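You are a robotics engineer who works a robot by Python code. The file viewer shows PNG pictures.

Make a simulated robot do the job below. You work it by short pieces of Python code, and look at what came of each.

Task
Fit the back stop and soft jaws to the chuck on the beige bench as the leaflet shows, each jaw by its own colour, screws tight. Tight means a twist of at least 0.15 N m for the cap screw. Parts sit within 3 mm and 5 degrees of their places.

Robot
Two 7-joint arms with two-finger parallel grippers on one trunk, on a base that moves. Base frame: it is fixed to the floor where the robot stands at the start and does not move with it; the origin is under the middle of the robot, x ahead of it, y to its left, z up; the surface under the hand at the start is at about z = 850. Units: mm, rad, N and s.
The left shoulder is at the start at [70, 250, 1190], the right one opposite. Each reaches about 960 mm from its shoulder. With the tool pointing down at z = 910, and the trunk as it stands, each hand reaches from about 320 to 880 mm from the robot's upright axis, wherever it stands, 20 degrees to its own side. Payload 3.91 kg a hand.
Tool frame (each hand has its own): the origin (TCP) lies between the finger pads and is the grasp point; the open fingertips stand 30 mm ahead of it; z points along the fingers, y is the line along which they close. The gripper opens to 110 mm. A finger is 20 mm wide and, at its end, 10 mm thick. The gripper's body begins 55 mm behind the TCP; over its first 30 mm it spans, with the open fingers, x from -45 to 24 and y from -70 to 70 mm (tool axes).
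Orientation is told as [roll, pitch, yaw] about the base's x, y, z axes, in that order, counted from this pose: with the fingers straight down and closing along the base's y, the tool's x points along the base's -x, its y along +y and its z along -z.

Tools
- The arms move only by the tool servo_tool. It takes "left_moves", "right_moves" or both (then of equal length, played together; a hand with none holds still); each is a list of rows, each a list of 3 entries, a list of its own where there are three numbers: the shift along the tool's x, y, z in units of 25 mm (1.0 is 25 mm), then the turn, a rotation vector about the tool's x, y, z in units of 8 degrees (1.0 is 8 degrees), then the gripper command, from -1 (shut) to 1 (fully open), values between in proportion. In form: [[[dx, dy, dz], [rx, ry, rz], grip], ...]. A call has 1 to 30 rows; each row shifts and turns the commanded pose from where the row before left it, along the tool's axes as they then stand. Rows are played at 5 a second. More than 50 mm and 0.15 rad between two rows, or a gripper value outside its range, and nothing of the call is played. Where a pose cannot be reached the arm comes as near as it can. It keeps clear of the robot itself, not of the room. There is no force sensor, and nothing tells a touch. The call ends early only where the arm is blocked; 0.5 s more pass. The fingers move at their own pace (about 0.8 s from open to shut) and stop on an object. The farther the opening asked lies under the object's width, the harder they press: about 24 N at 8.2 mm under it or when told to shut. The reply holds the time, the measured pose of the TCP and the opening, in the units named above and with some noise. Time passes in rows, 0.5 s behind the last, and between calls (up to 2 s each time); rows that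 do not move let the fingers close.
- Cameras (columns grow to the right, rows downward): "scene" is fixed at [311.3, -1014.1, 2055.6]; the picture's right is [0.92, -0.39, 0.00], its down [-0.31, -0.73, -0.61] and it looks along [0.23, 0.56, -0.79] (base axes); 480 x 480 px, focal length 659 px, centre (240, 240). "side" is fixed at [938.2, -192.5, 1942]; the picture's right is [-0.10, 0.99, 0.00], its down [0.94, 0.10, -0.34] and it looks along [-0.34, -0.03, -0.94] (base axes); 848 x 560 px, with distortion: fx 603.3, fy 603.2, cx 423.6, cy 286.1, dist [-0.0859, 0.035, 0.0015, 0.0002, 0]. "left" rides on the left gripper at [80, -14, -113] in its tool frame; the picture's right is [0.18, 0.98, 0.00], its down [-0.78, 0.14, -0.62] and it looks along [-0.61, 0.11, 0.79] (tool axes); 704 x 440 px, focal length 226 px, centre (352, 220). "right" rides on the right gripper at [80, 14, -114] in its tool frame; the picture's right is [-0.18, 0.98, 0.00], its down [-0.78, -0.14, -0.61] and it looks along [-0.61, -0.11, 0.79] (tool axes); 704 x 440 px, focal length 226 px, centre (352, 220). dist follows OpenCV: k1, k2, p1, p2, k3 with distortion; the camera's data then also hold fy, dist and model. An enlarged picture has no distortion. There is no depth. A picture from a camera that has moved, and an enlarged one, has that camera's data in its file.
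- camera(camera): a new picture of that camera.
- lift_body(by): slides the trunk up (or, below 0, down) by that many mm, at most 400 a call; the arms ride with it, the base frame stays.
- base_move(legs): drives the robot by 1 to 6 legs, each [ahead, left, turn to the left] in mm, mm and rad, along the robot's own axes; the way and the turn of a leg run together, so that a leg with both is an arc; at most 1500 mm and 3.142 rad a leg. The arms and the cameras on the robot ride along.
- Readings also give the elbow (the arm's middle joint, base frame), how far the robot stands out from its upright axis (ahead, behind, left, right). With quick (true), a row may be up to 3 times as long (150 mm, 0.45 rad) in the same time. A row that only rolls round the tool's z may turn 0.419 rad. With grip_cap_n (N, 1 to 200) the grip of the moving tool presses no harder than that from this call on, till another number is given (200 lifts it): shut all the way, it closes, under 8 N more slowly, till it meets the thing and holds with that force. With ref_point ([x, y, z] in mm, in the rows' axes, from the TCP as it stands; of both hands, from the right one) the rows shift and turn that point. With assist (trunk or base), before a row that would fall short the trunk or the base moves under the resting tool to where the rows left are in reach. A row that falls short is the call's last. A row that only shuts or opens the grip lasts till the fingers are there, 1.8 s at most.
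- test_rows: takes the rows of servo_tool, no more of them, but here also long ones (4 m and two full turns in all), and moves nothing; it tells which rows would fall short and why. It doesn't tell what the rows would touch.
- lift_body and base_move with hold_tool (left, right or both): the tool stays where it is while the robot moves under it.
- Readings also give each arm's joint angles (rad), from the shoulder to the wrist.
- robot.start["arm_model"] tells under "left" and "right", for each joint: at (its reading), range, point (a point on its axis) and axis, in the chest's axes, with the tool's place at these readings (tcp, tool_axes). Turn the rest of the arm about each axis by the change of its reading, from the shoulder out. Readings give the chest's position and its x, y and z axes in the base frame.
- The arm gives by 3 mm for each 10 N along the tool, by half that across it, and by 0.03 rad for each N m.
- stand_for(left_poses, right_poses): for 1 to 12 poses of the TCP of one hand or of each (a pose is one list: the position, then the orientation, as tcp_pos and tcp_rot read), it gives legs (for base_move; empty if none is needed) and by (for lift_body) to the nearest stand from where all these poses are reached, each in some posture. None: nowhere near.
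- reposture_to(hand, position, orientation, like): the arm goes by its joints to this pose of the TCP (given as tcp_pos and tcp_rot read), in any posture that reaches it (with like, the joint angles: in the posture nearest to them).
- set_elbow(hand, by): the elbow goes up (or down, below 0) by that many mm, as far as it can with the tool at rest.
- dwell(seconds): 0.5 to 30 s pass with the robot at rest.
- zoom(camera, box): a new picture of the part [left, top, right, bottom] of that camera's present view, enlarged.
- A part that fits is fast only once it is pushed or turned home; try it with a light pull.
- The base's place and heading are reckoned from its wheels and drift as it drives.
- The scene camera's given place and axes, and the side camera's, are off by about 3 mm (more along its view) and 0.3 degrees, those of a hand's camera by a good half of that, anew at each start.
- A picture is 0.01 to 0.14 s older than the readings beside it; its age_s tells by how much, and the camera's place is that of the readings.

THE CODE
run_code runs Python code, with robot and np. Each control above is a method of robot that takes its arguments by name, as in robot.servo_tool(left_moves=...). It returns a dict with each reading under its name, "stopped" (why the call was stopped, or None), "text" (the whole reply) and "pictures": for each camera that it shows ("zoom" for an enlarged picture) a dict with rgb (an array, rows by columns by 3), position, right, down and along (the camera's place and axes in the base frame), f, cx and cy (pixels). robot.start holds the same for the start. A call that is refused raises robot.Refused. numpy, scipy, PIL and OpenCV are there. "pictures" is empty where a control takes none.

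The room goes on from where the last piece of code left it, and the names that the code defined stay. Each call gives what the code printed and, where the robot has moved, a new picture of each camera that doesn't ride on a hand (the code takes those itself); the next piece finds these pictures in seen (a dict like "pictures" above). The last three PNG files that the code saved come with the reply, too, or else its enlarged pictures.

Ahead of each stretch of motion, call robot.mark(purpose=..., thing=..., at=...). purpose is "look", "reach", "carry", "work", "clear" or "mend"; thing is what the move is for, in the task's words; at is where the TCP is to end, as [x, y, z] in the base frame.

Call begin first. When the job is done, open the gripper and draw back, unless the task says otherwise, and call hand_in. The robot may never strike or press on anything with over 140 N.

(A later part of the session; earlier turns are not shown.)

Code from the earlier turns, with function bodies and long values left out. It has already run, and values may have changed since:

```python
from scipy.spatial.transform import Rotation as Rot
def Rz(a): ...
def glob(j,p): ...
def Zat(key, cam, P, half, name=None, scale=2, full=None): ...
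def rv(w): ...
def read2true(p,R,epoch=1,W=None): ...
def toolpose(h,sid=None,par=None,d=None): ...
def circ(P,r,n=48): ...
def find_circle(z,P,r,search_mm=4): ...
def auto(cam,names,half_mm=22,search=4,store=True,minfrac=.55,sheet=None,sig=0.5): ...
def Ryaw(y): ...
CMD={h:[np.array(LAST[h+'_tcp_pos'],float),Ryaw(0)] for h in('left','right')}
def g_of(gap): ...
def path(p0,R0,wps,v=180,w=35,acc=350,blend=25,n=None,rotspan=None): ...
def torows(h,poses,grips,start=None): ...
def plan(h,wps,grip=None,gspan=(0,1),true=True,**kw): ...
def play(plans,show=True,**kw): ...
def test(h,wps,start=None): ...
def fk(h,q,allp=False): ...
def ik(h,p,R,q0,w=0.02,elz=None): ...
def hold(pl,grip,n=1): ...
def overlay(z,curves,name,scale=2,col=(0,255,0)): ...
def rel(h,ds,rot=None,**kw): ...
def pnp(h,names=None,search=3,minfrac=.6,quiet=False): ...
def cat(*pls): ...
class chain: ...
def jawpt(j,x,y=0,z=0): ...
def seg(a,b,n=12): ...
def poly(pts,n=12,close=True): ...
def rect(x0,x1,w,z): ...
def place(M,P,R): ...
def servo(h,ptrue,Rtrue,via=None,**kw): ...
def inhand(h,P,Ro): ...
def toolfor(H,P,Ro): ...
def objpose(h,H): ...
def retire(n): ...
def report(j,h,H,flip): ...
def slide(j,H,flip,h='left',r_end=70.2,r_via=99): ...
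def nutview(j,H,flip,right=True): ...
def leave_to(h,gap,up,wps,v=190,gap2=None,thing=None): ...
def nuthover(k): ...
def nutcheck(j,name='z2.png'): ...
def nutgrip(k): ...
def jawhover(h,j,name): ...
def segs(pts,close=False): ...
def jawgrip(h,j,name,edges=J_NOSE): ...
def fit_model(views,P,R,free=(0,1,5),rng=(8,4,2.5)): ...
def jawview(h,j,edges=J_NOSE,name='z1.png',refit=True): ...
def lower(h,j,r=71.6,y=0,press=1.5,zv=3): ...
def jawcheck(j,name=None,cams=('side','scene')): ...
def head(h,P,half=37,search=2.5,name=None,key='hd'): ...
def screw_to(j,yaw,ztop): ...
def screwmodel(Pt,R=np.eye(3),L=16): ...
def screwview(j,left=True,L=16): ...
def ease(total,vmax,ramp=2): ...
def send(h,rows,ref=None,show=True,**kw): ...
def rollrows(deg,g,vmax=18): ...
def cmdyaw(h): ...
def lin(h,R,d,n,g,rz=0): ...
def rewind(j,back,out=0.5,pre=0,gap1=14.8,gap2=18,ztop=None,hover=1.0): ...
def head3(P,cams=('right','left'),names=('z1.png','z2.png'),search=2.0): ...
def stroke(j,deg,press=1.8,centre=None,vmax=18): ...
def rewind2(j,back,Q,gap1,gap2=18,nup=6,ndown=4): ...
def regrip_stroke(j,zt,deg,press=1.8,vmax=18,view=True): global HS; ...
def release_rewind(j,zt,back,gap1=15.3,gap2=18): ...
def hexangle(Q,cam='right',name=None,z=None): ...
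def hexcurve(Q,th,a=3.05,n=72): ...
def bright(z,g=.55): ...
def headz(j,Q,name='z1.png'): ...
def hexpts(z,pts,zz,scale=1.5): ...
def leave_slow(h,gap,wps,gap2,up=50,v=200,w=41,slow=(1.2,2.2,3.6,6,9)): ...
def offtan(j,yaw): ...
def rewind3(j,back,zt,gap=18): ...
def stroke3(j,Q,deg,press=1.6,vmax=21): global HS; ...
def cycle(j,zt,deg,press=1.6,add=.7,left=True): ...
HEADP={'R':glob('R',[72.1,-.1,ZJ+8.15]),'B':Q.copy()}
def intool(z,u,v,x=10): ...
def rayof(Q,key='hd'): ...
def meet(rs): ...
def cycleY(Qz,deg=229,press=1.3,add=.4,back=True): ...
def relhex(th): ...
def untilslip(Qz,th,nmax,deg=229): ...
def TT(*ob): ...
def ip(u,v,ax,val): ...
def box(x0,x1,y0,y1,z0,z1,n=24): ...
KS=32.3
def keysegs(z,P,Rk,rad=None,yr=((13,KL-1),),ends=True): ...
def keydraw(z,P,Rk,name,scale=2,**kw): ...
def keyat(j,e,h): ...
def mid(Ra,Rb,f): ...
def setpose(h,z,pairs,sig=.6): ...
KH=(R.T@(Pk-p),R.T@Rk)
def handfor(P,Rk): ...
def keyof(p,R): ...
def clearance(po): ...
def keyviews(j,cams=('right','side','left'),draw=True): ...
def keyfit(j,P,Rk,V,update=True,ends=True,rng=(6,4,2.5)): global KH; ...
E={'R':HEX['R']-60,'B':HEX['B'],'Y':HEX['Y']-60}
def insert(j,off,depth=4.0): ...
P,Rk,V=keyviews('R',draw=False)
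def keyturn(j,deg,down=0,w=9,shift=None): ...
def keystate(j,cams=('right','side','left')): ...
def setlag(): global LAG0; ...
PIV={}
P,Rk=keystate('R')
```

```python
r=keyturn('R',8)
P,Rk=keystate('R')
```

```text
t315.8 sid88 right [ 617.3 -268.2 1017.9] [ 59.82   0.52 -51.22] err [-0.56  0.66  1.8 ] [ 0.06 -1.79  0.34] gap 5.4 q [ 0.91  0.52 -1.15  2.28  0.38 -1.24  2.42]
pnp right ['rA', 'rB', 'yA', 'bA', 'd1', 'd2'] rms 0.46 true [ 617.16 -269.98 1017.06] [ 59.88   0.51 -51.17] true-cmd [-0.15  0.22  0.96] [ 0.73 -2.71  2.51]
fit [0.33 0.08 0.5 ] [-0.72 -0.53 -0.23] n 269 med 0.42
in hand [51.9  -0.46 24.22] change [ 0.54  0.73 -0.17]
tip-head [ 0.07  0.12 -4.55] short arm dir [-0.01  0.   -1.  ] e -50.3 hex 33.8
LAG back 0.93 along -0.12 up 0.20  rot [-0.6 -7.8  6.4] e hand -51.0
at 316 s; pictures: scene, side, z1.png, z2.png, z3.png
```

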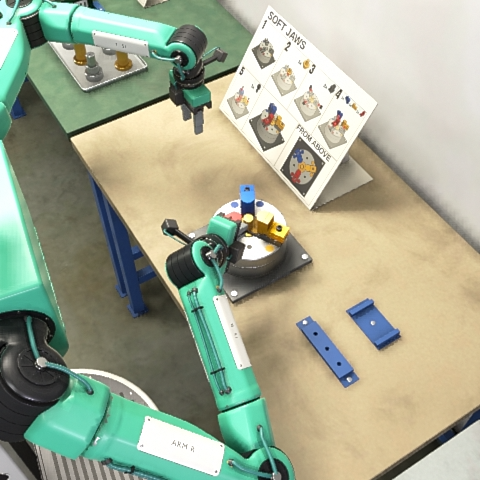

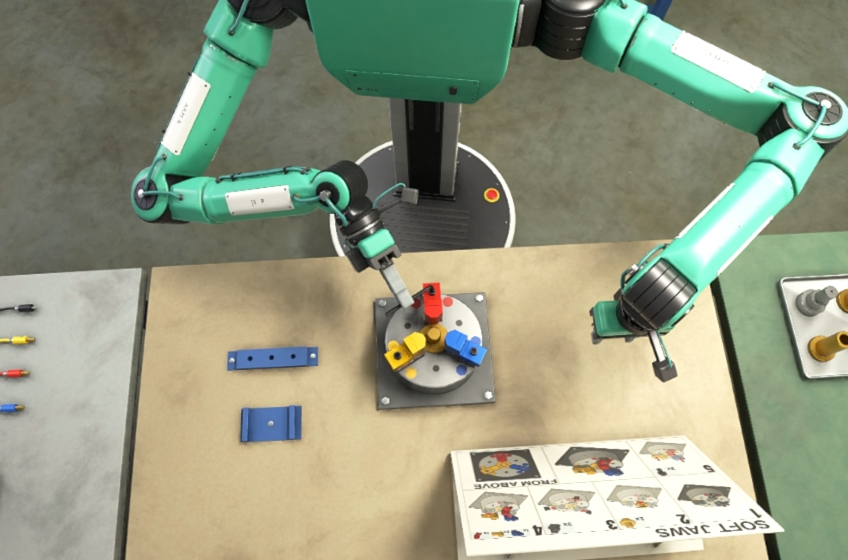

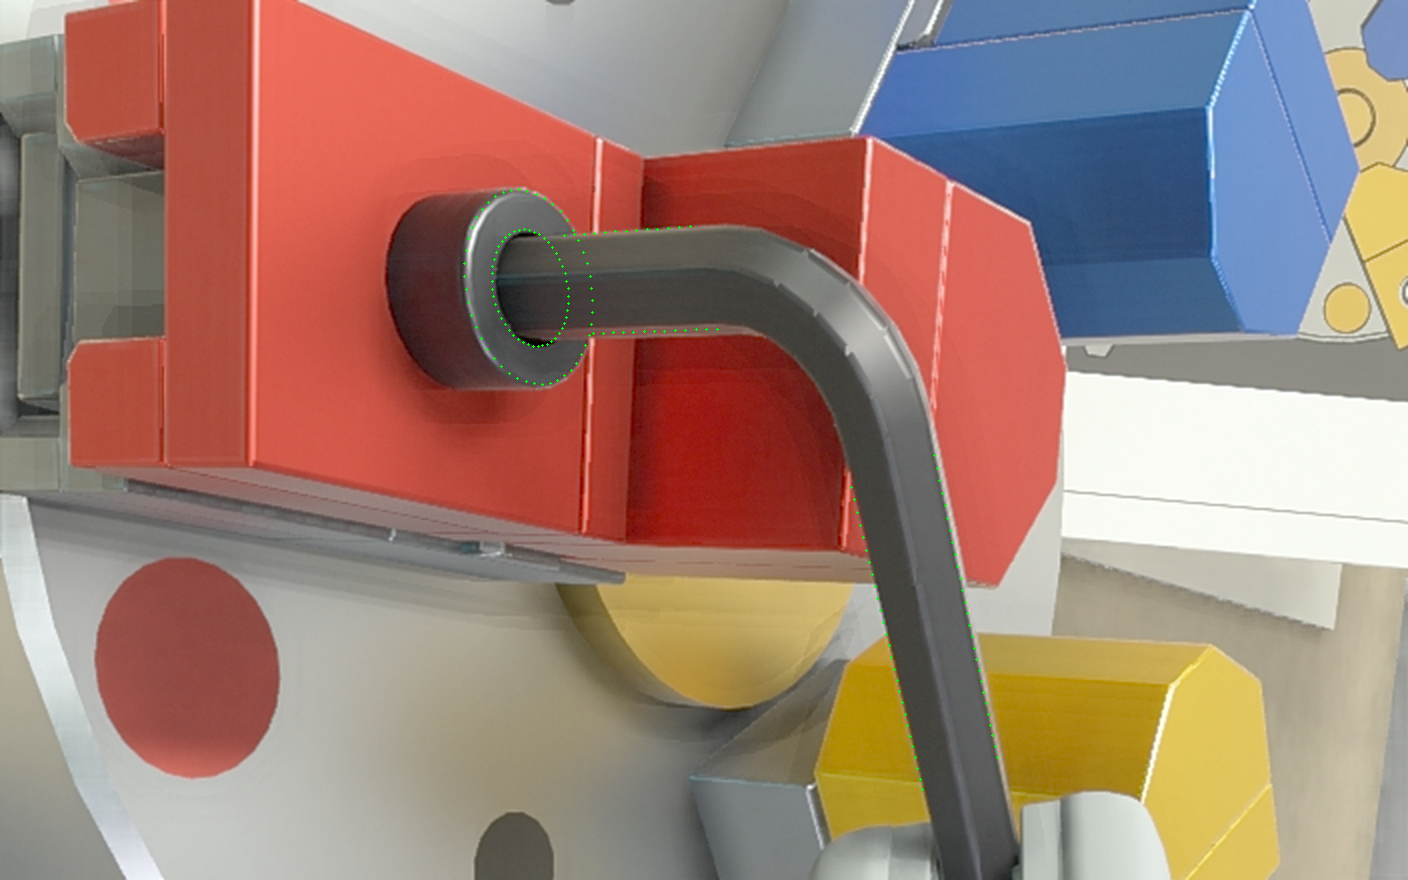

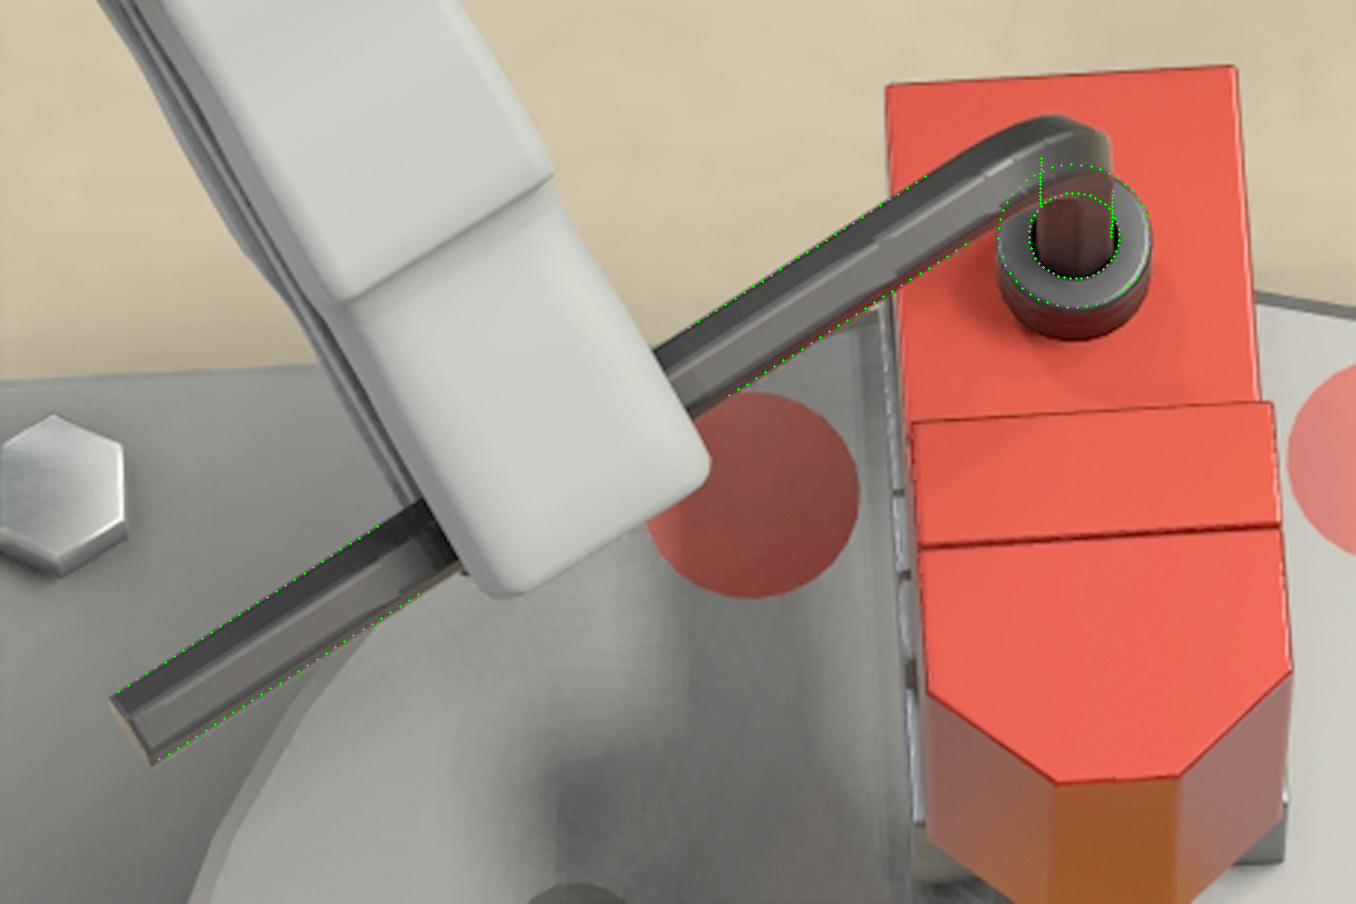

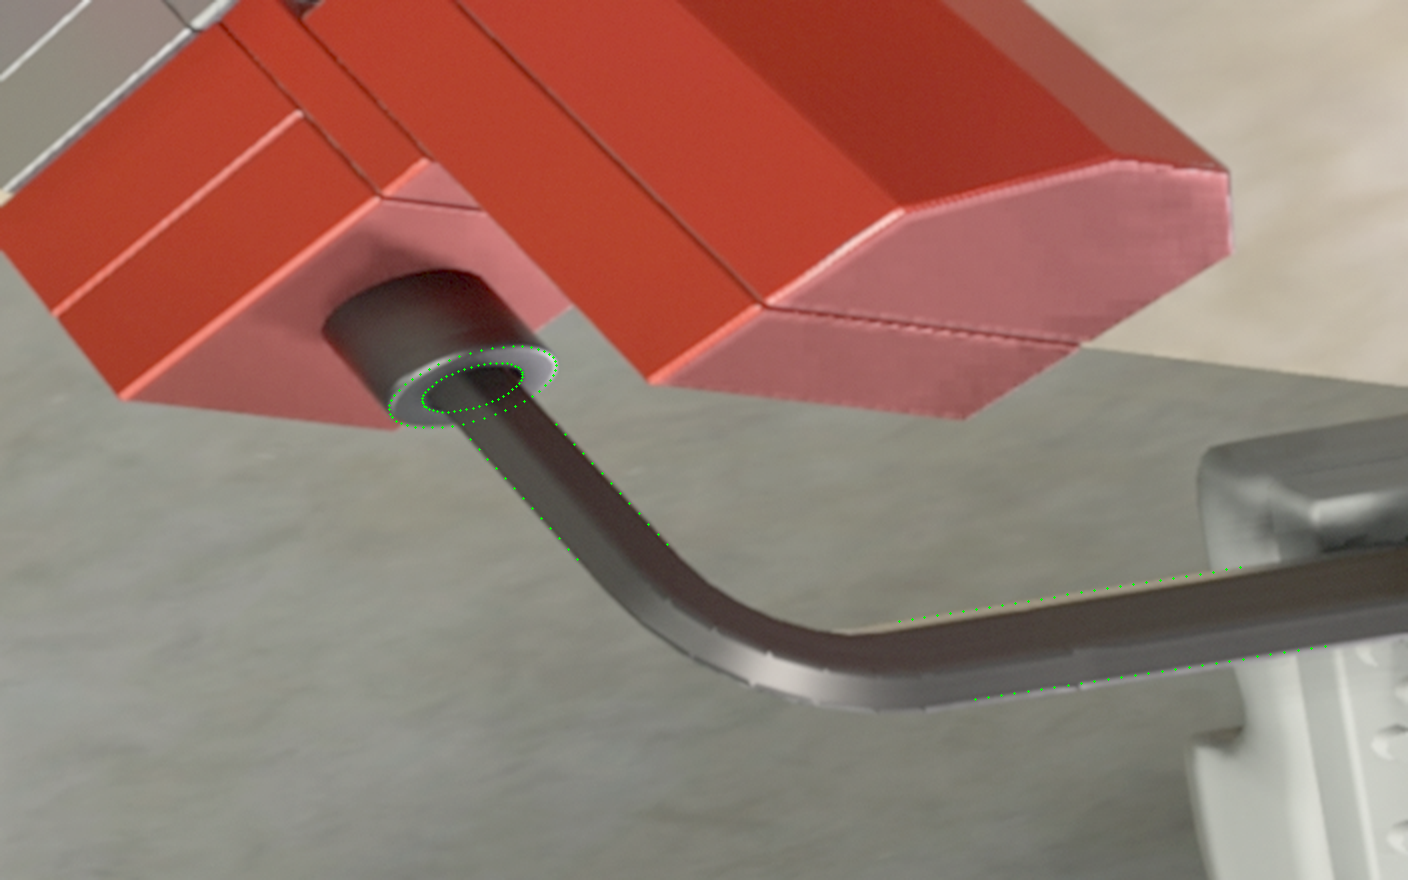

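```python
test('right',[handfor(*keyat('R',e,-4.4)) for e in(-60,-70,-80,-90)])
r=keyturn('R',12,w=12)
P,Rk=keystate('R')
```

```text
every row is in reach
t317.1 sid89 right [ 607.4 -270.6 1017.2] [ 59.82   0.46 -63.03] err [1.15 0.43 1.1 ] [-1.2  -2.21  3.78] gap 5.4 q [ 0.88  0.43 -1.17  2.32  0.19 -1.49  2.57]
pnp right ['rA', 'rB', 'yA', 'bA', 'd1', 'd2'] rms 0.20 true [ 605.66 -272.35 1017.  ] [ 59.88   0.51 -63.14] true-cmd [-0.04  0.    0.9 ] [ 0.14 -2.7   3.05]
fit [0.22 0.38 0.48] [-0.74 -1.26 -0.32] n 306 med 0.6
in hand [51.6  -0.35 24.17] change [ 1.27  0.8  -0.1 ]
tip-head [-0.21 -0.36 -4.49] short arm dir [-0.02 -0.   -1.  ] e -62.3 hex 33.8
LAG back 0.88 along -0.07 up 0.14  rot [-1.1 -7.8  7. ] e hand -63.0
at 317 s; pictures: scene, side, z1.png, z2.png, z3.png
```

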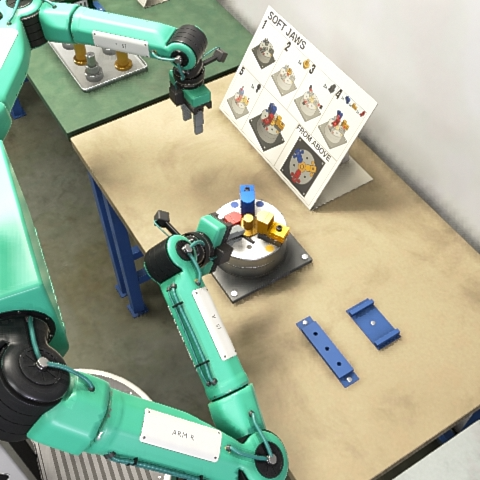

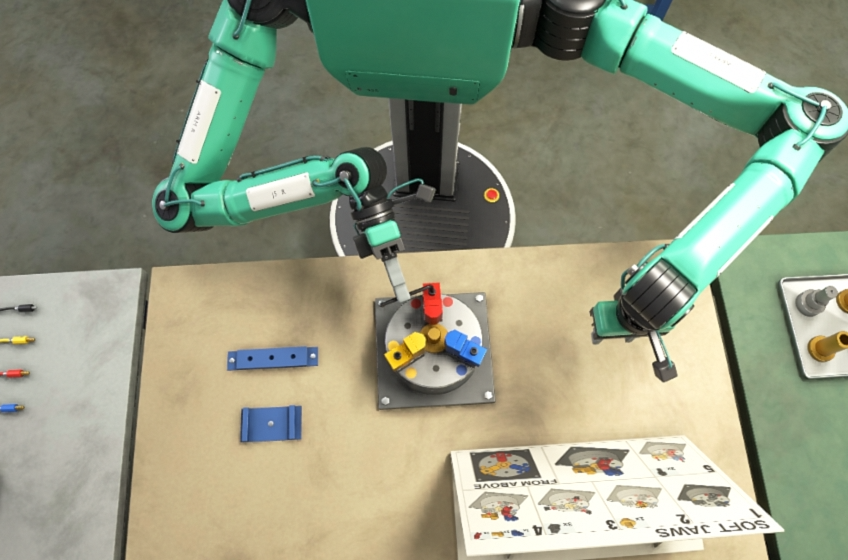

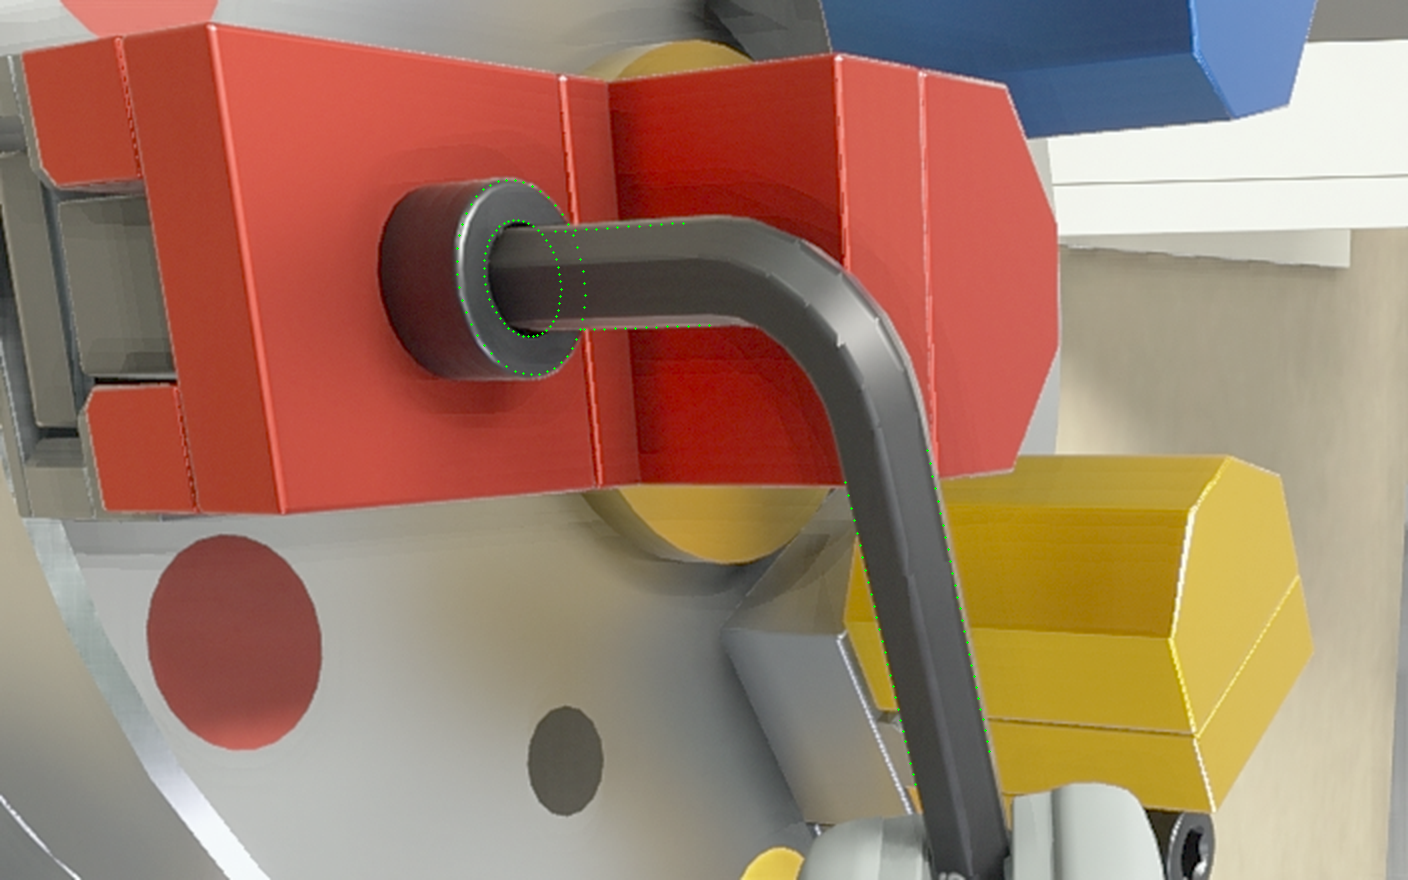

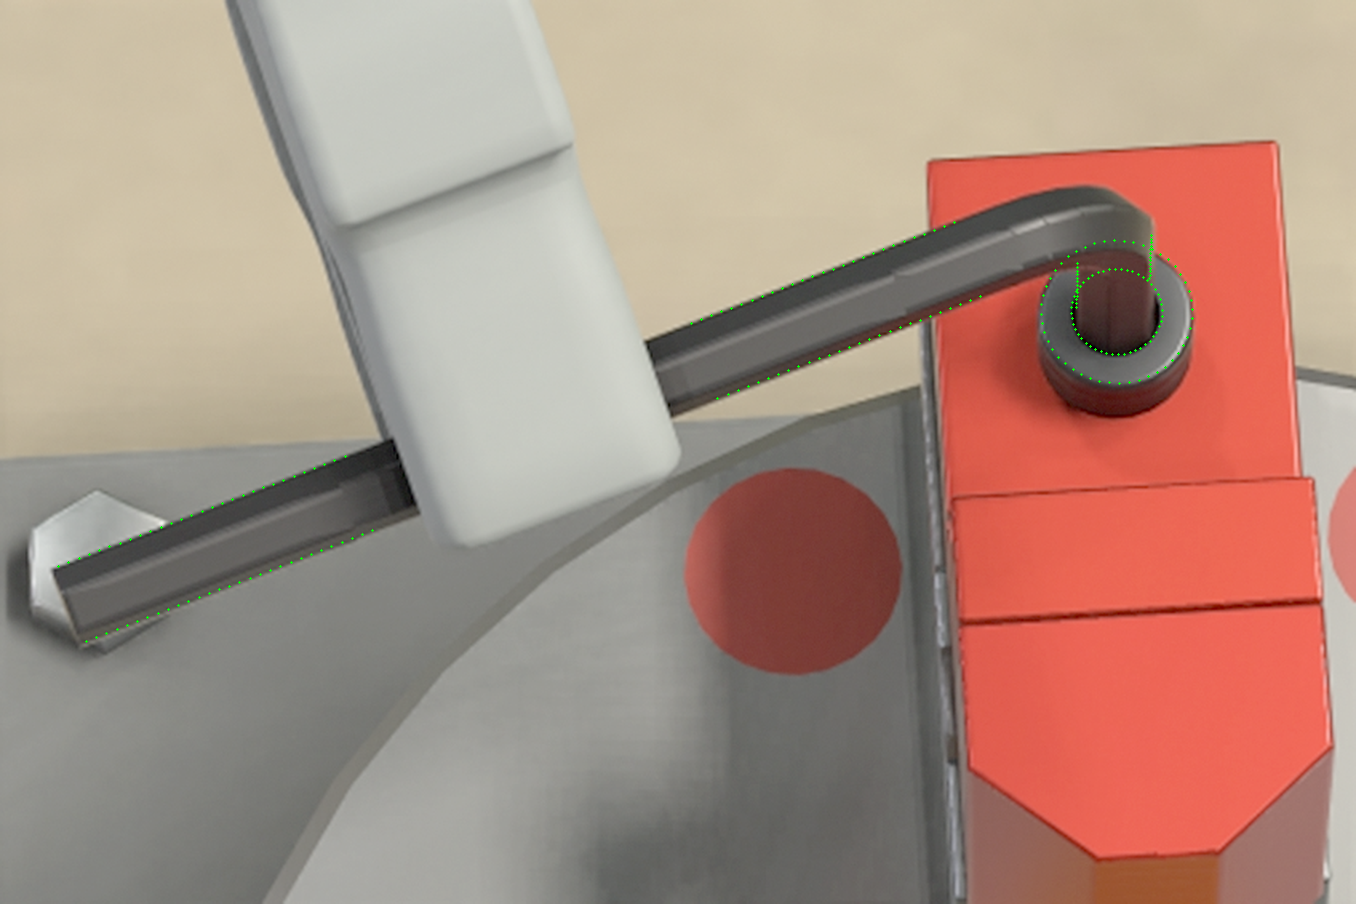

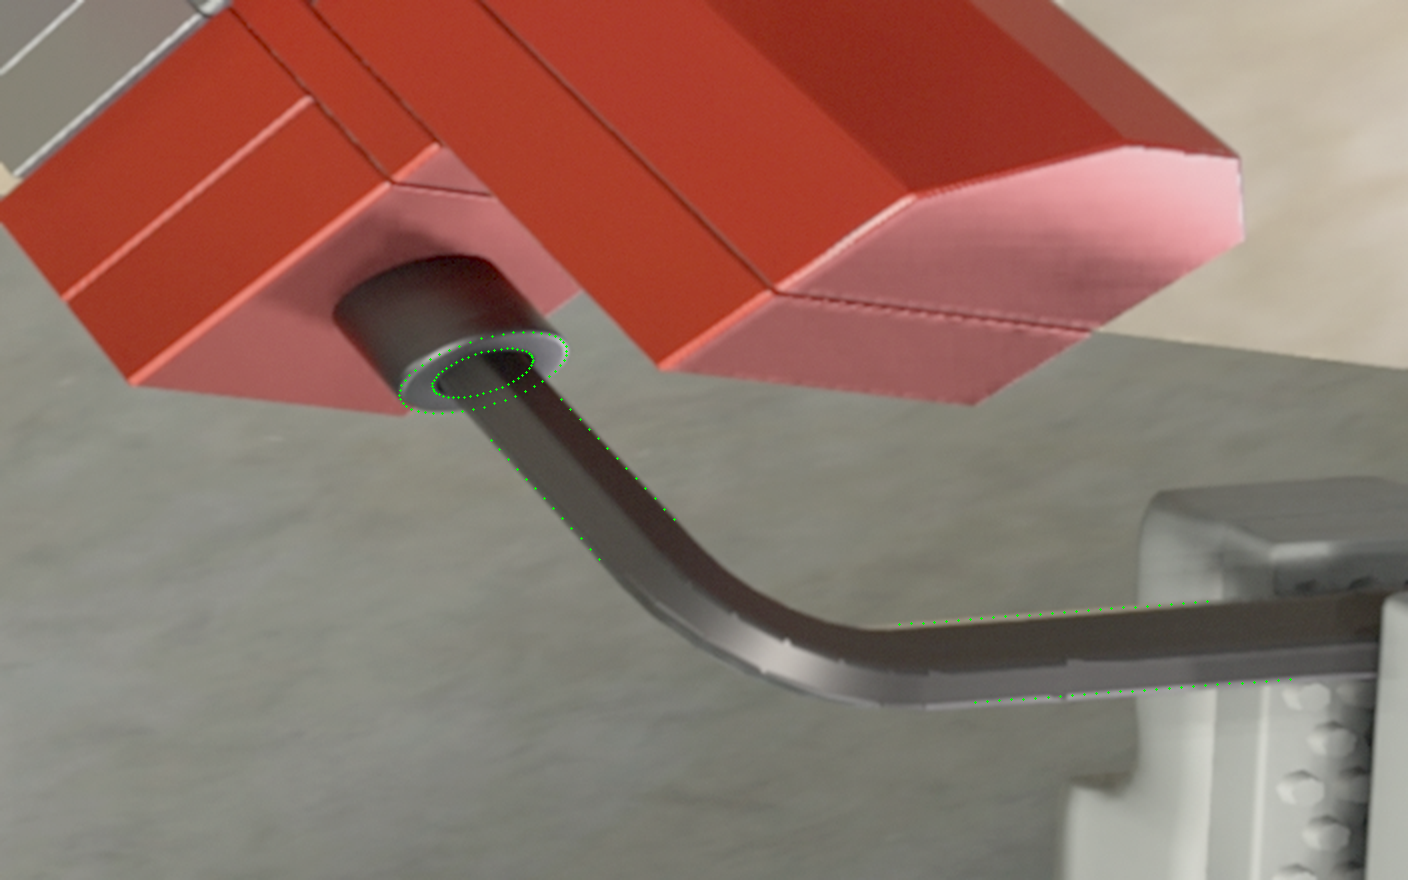

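```python
r=keyturn('R',14,w=14)
P,Rk=keystate('R')
z=Zat('nutR','right',glob('R',[85,0,14]),22); overlay(bright(z),[],'z3.png',2)
```

```text
t318.4 sid90 right [ 593.  -269.9 1017.9] [ 59.76   0.57 -77.23] err [0.5  0.55 1.8 ] [ 0.02 -0.44  0.13] gap 5.4 q [ 0.82  0.28 -1.18  2.31 -0.02 -1.79  2.65]
pnp right ['rA', 'rB', 'yA', 'd1', 'd2'] rms 0.43 true [ 591.9  -271.83 1017.09] [ 59.81   0.44 -77.3 ] true-cmd [-0.04 -0.08  0.99] [-2.02 -1.76  0.35]
fit [0.18 0.42 0.55] [-0.86 -0.71 -0.46] n 299 med 0.62
in hand [51.57 -0.35 24.09] change [ 0.71  0.97 -0.04]
tip-head [-0.07 -0.16 -4.46] short arm dir [-0.01  0.01 -1.  ] e -76.3 hex 33.8
LAG back 0.82 along -0.20 up 0.23  rot [-3.3 -6.9  4.3] e hand -77.2
at 318 s; pictures: scene, side, z1.png, z2.png, z3.png
```

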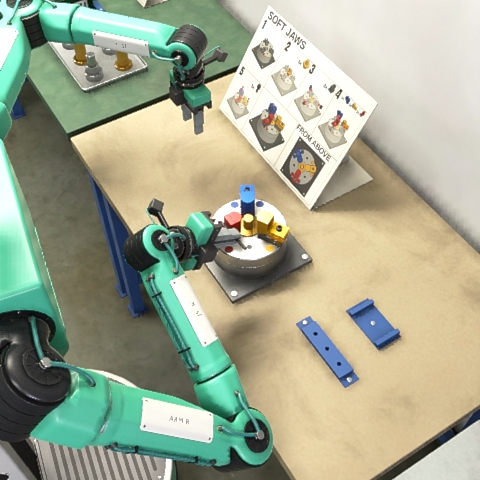

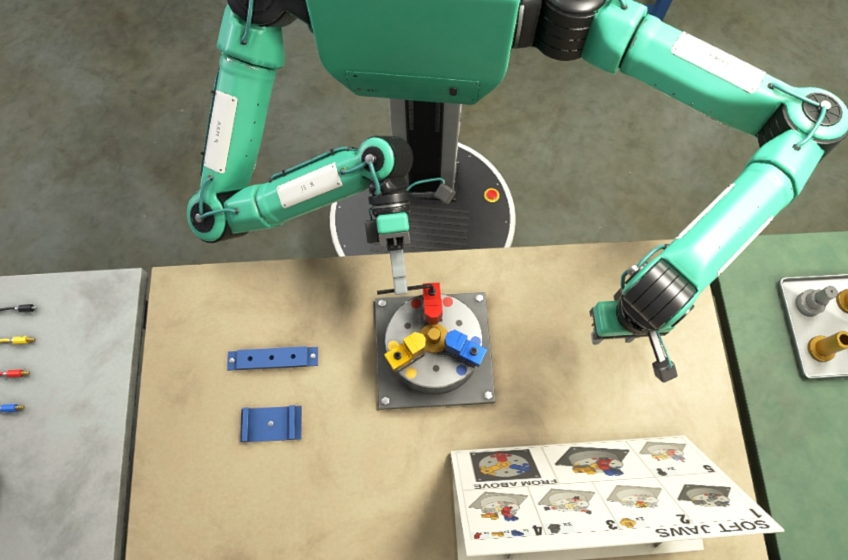

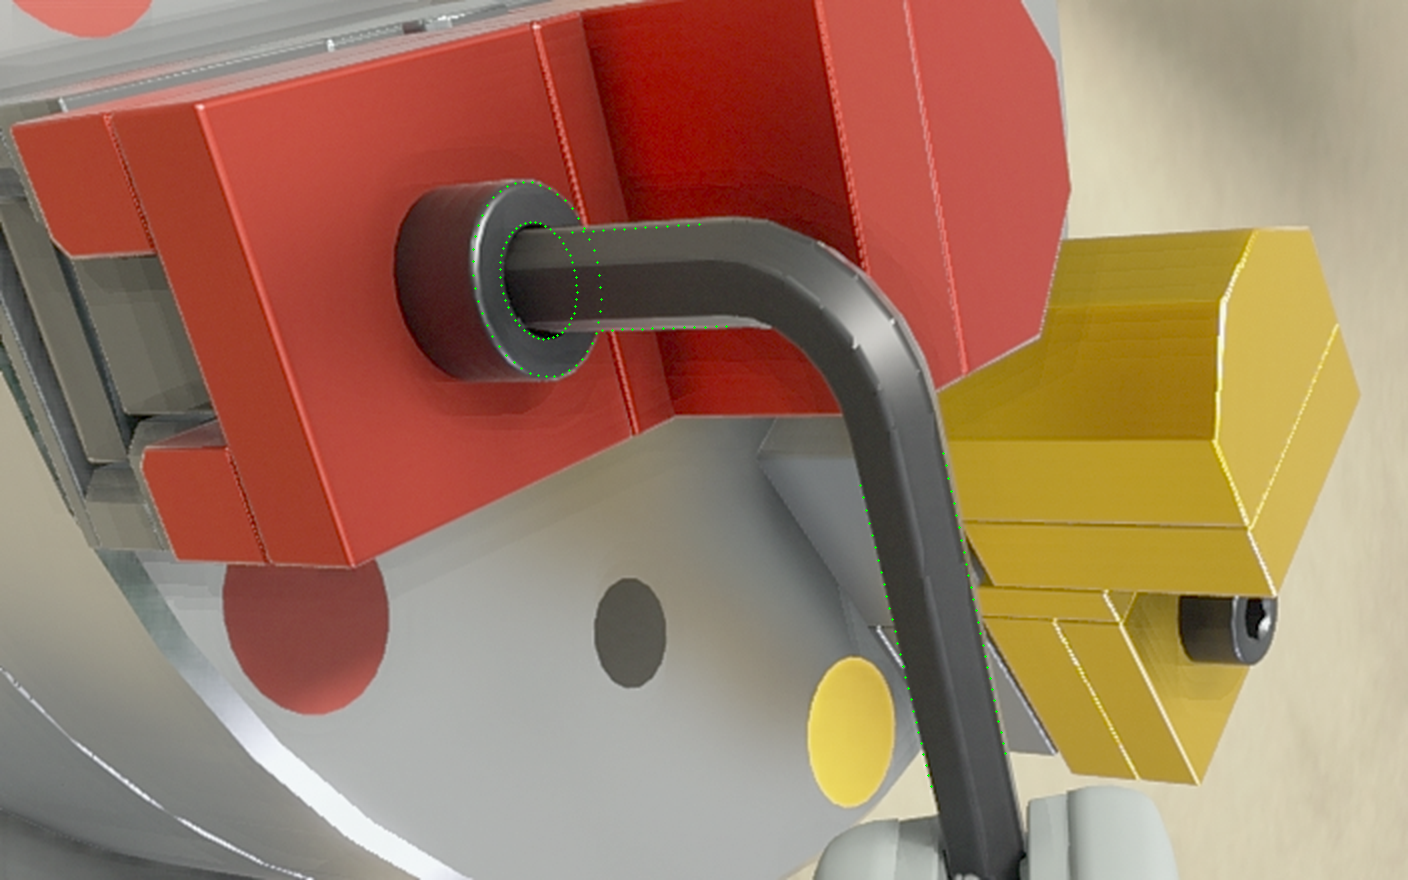

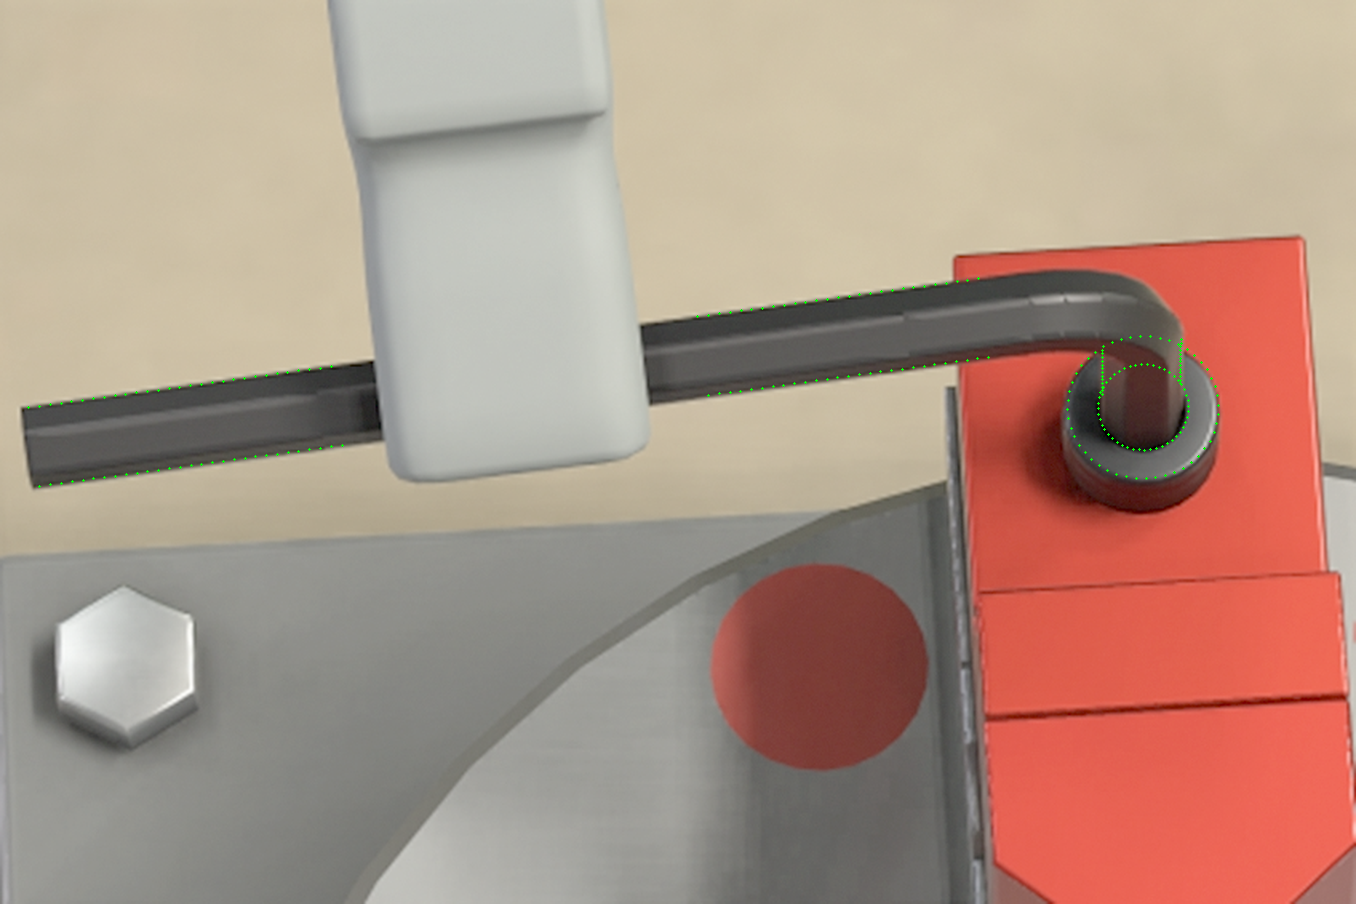

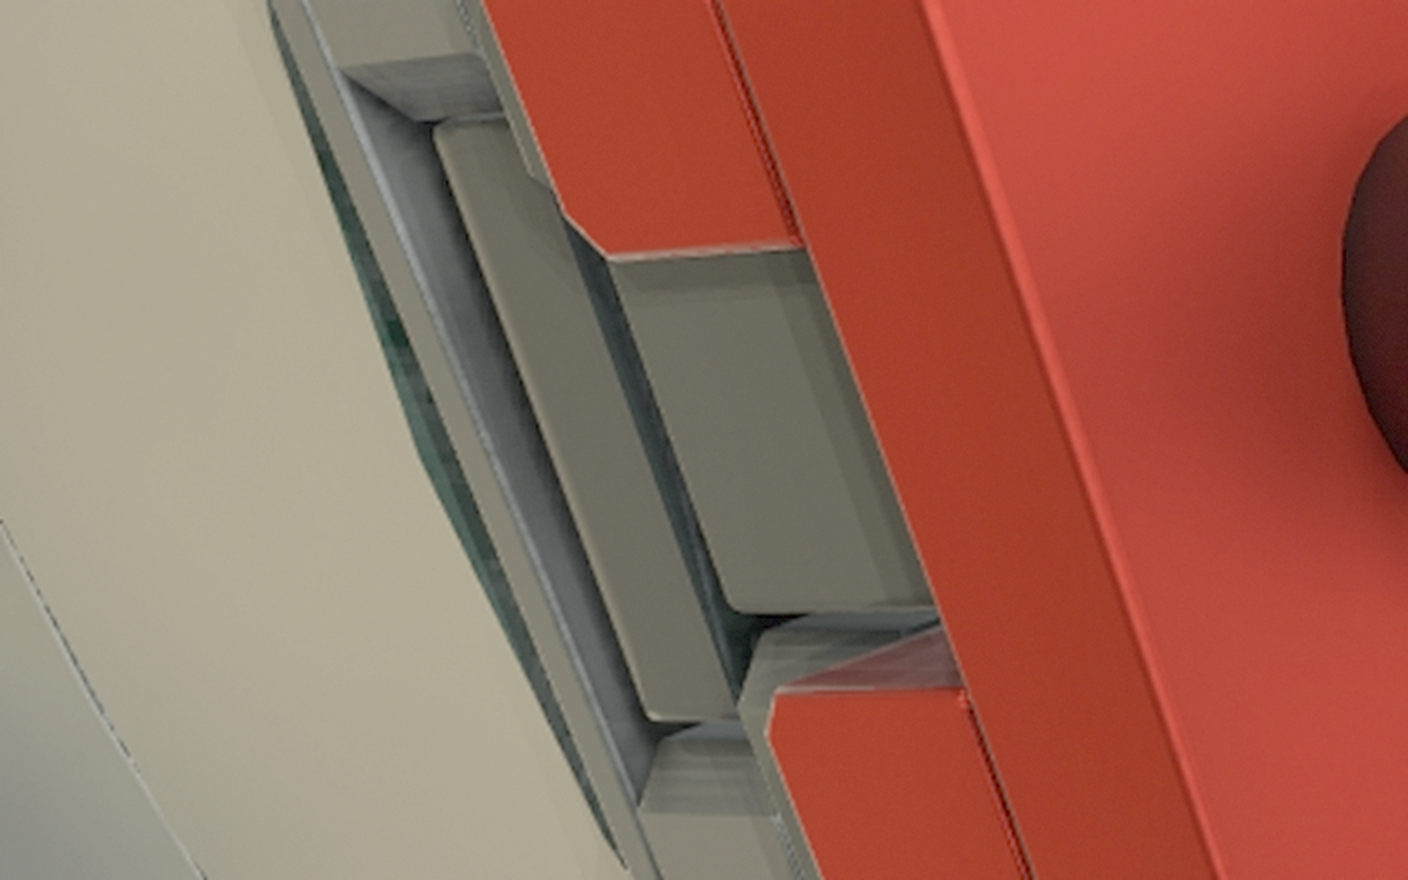

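```python
def gam(z,g=.45): 
    z2=dict(z); a=z['rgb']/255.; z2['rgb']=np.clip(255*(a/np.percentile(a,80))**g*.9,0,255).astype(np.uint8); z2.pop('sm',None); return z2
for i,(c,hf) in enumerate((('right',11),('side',4),('left',7))):
    z=Zat('cl'+c,c,HEADP['R'],hf); overlay(gam(z),[hexcurve(HEADP['R'],-76.3%60,n=24)],f'z{i+1}.png',1.7)
```

```text
at 318 s; pictures: z1.png, z2.png, z3.png
```

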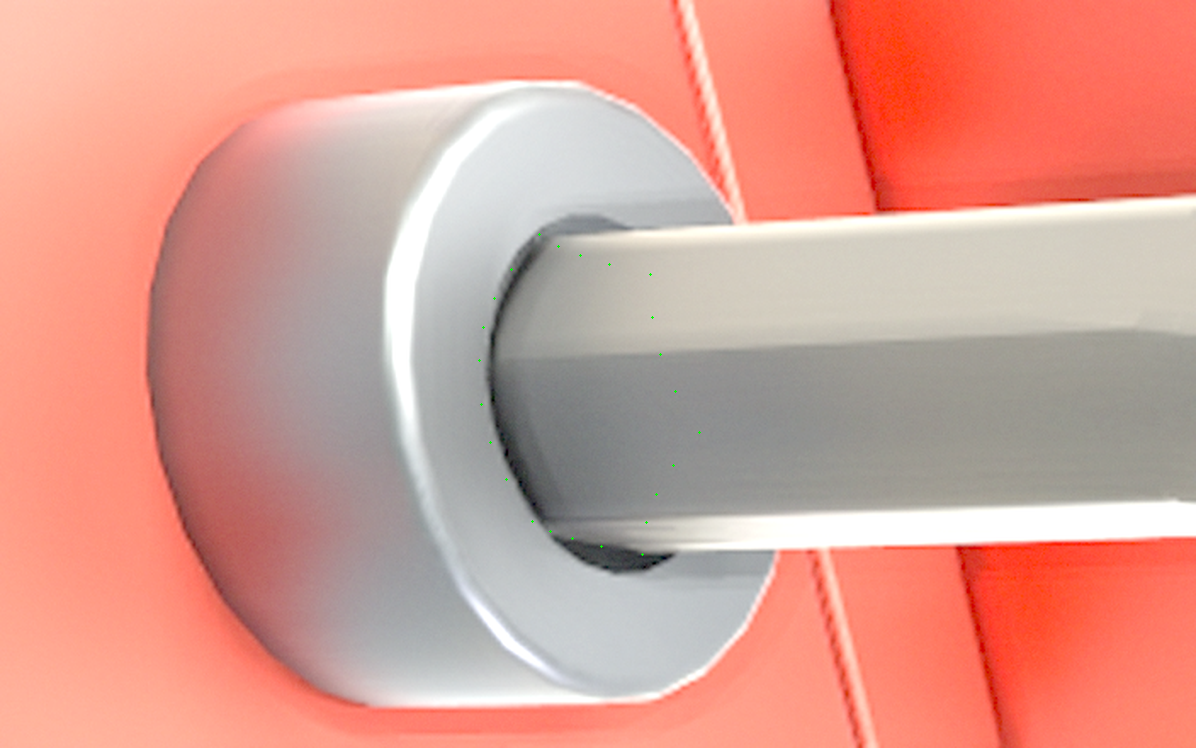

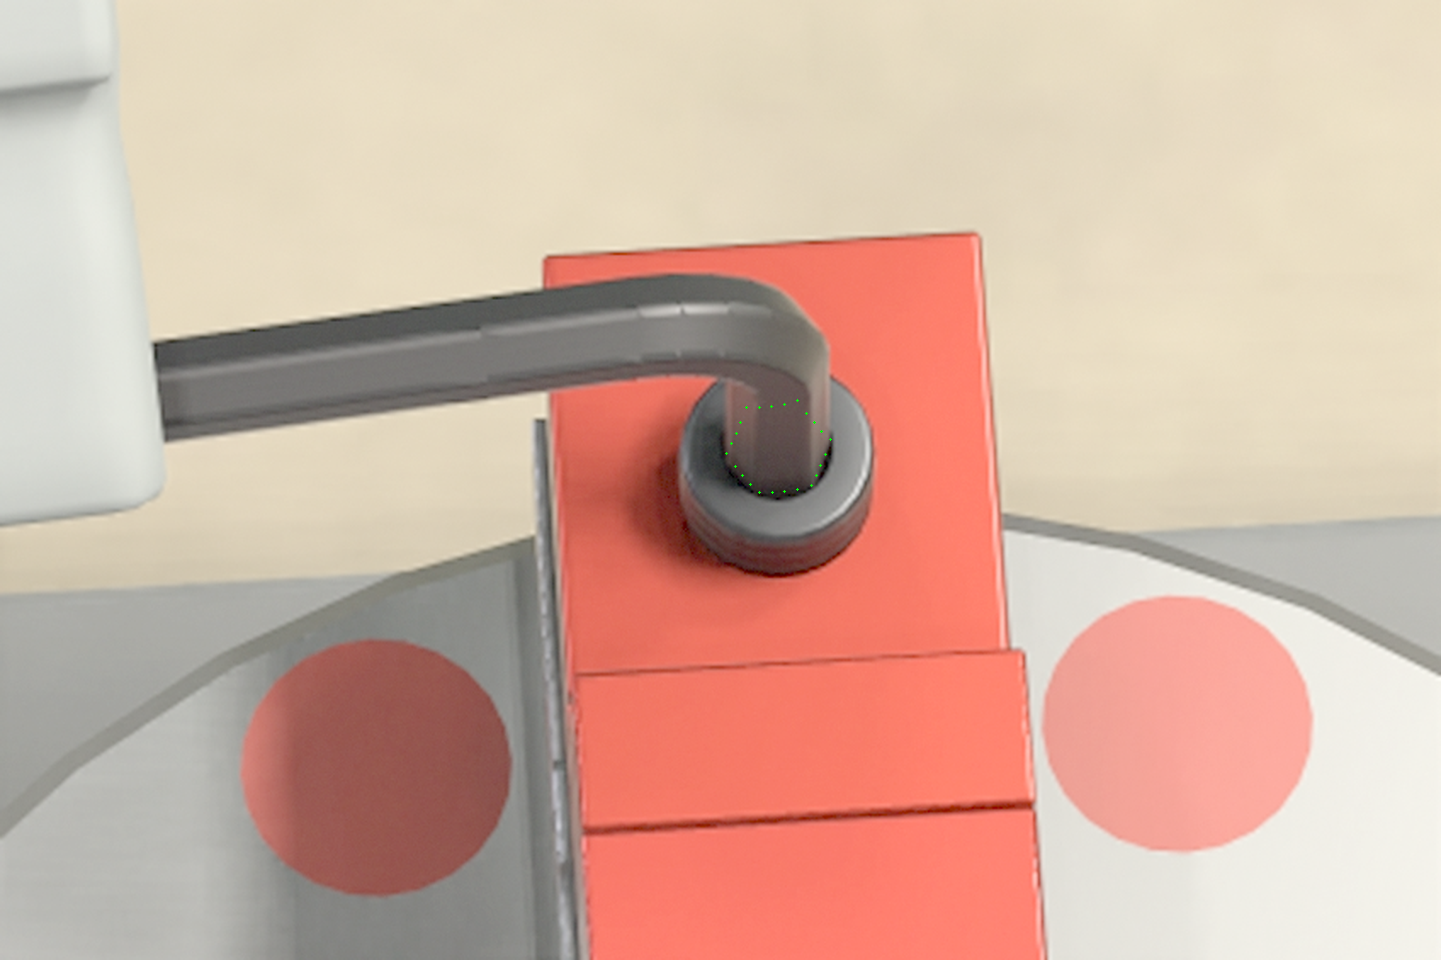

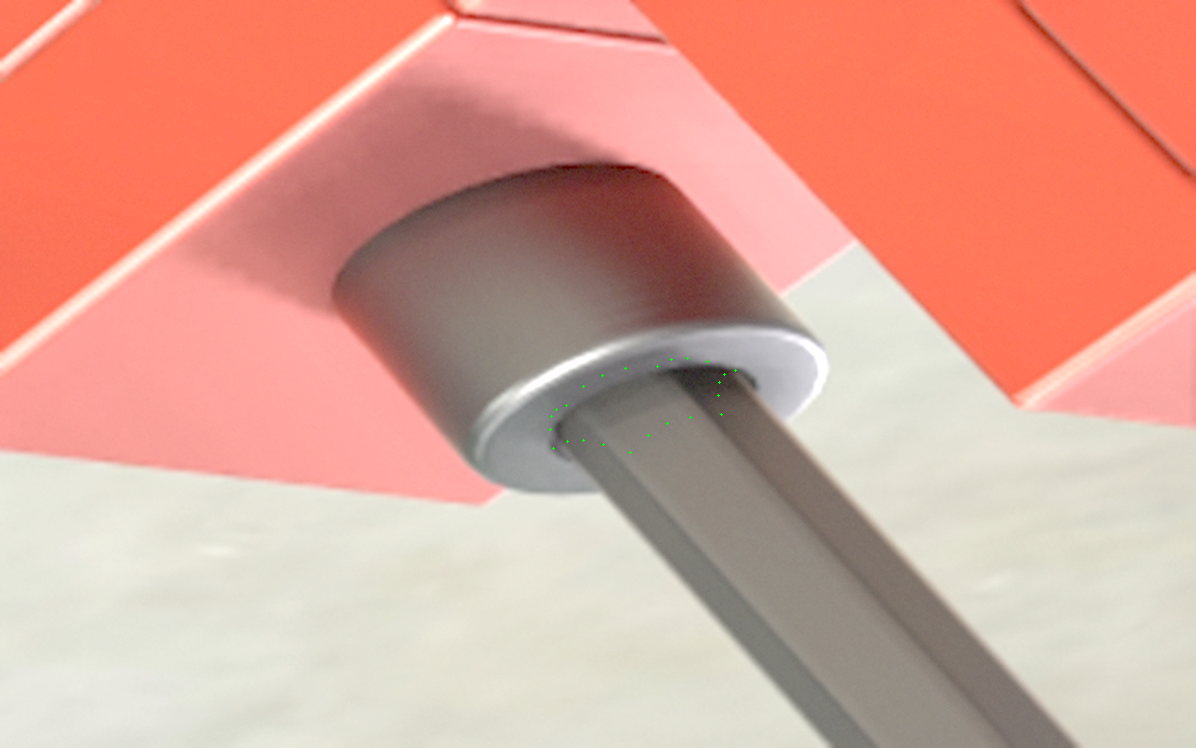

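```python
def keyout(j,back=3,up=6.5):
    pc,Rc=CMD['right']; c=PIV.pop(j); po=[]
    for a,dz in((.6*back,0),(back,.4),(back,2.2),(back,up-1.5),(back,up)):
        Q_=Rz(a); po.append((c+Q_@(pc-c)+[0,0,dz],Q_@Rc))
    return po,[-1]*len(po)
robot.mark(purpose='work',thing='cap screw of the red jaw, with the hex key',at=(toolpose('right')[0]+[0,0,11]).tolist())
r=play({'right':keyout('R',up=11)})
P,Rk,V=keyviews('R',draw=False); print('tip-head (hand)',P+Rk[:,0]*KS-HEADP['R'])
P,Rk=keyfit('R',P,Rk,V,update=False,rng=(8,5,3,2.5))
z=Zat('hx','side',HEADP['R'],7); th=hexangle(HEADP['R'],'side',z=z,name='z2.png')
z=Zat('hx','right',HEADP['R'],12); overlay(gam(z),[hexcurve(HEADP['R'],th,n=24)],'z1.png',1.7)
```

```text
t319.8 sid91 right [ 594.4 -271.4 1027.8] [ 59.64   0.69 -74.31] err [-1.03 -0.55  0.7 ] [ 1.43  2.03 -1.21] gap 5.4 q [ 0.83  0.29 -1.15  2.33  0.04 -1.76  2.61]
pnp right ['rA', 'rB', 'yA', 'bA', 'd1', 'd2'] rms 0.27 true [ 593.89 -273.13 1027.76] [ 59.63   0.58 -74.26] true-cmd [-0.98 -0.96  0.66] [-0.37  1.76  1.08]
tip-head (hand) [-0.3  -0.6   6.46]
fit [0.13 0.04 0.2 ] [-0.53  0.8  -0.49] n 386 med 0.69
in hand [51.94 -0.13 24.37] change [-0.79  0.71  0.15]
tip-head [-0.13 -0.3   6.34] short arm dir [ 0.01  0.01 -1.  ] e -73.6 hex 33.8
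hex 50.0 argmax 51 contrast 3.2 rel. to hand 4.2
at 320 s; pictures: scene, side, z3.png, z2.png, z1.png
```

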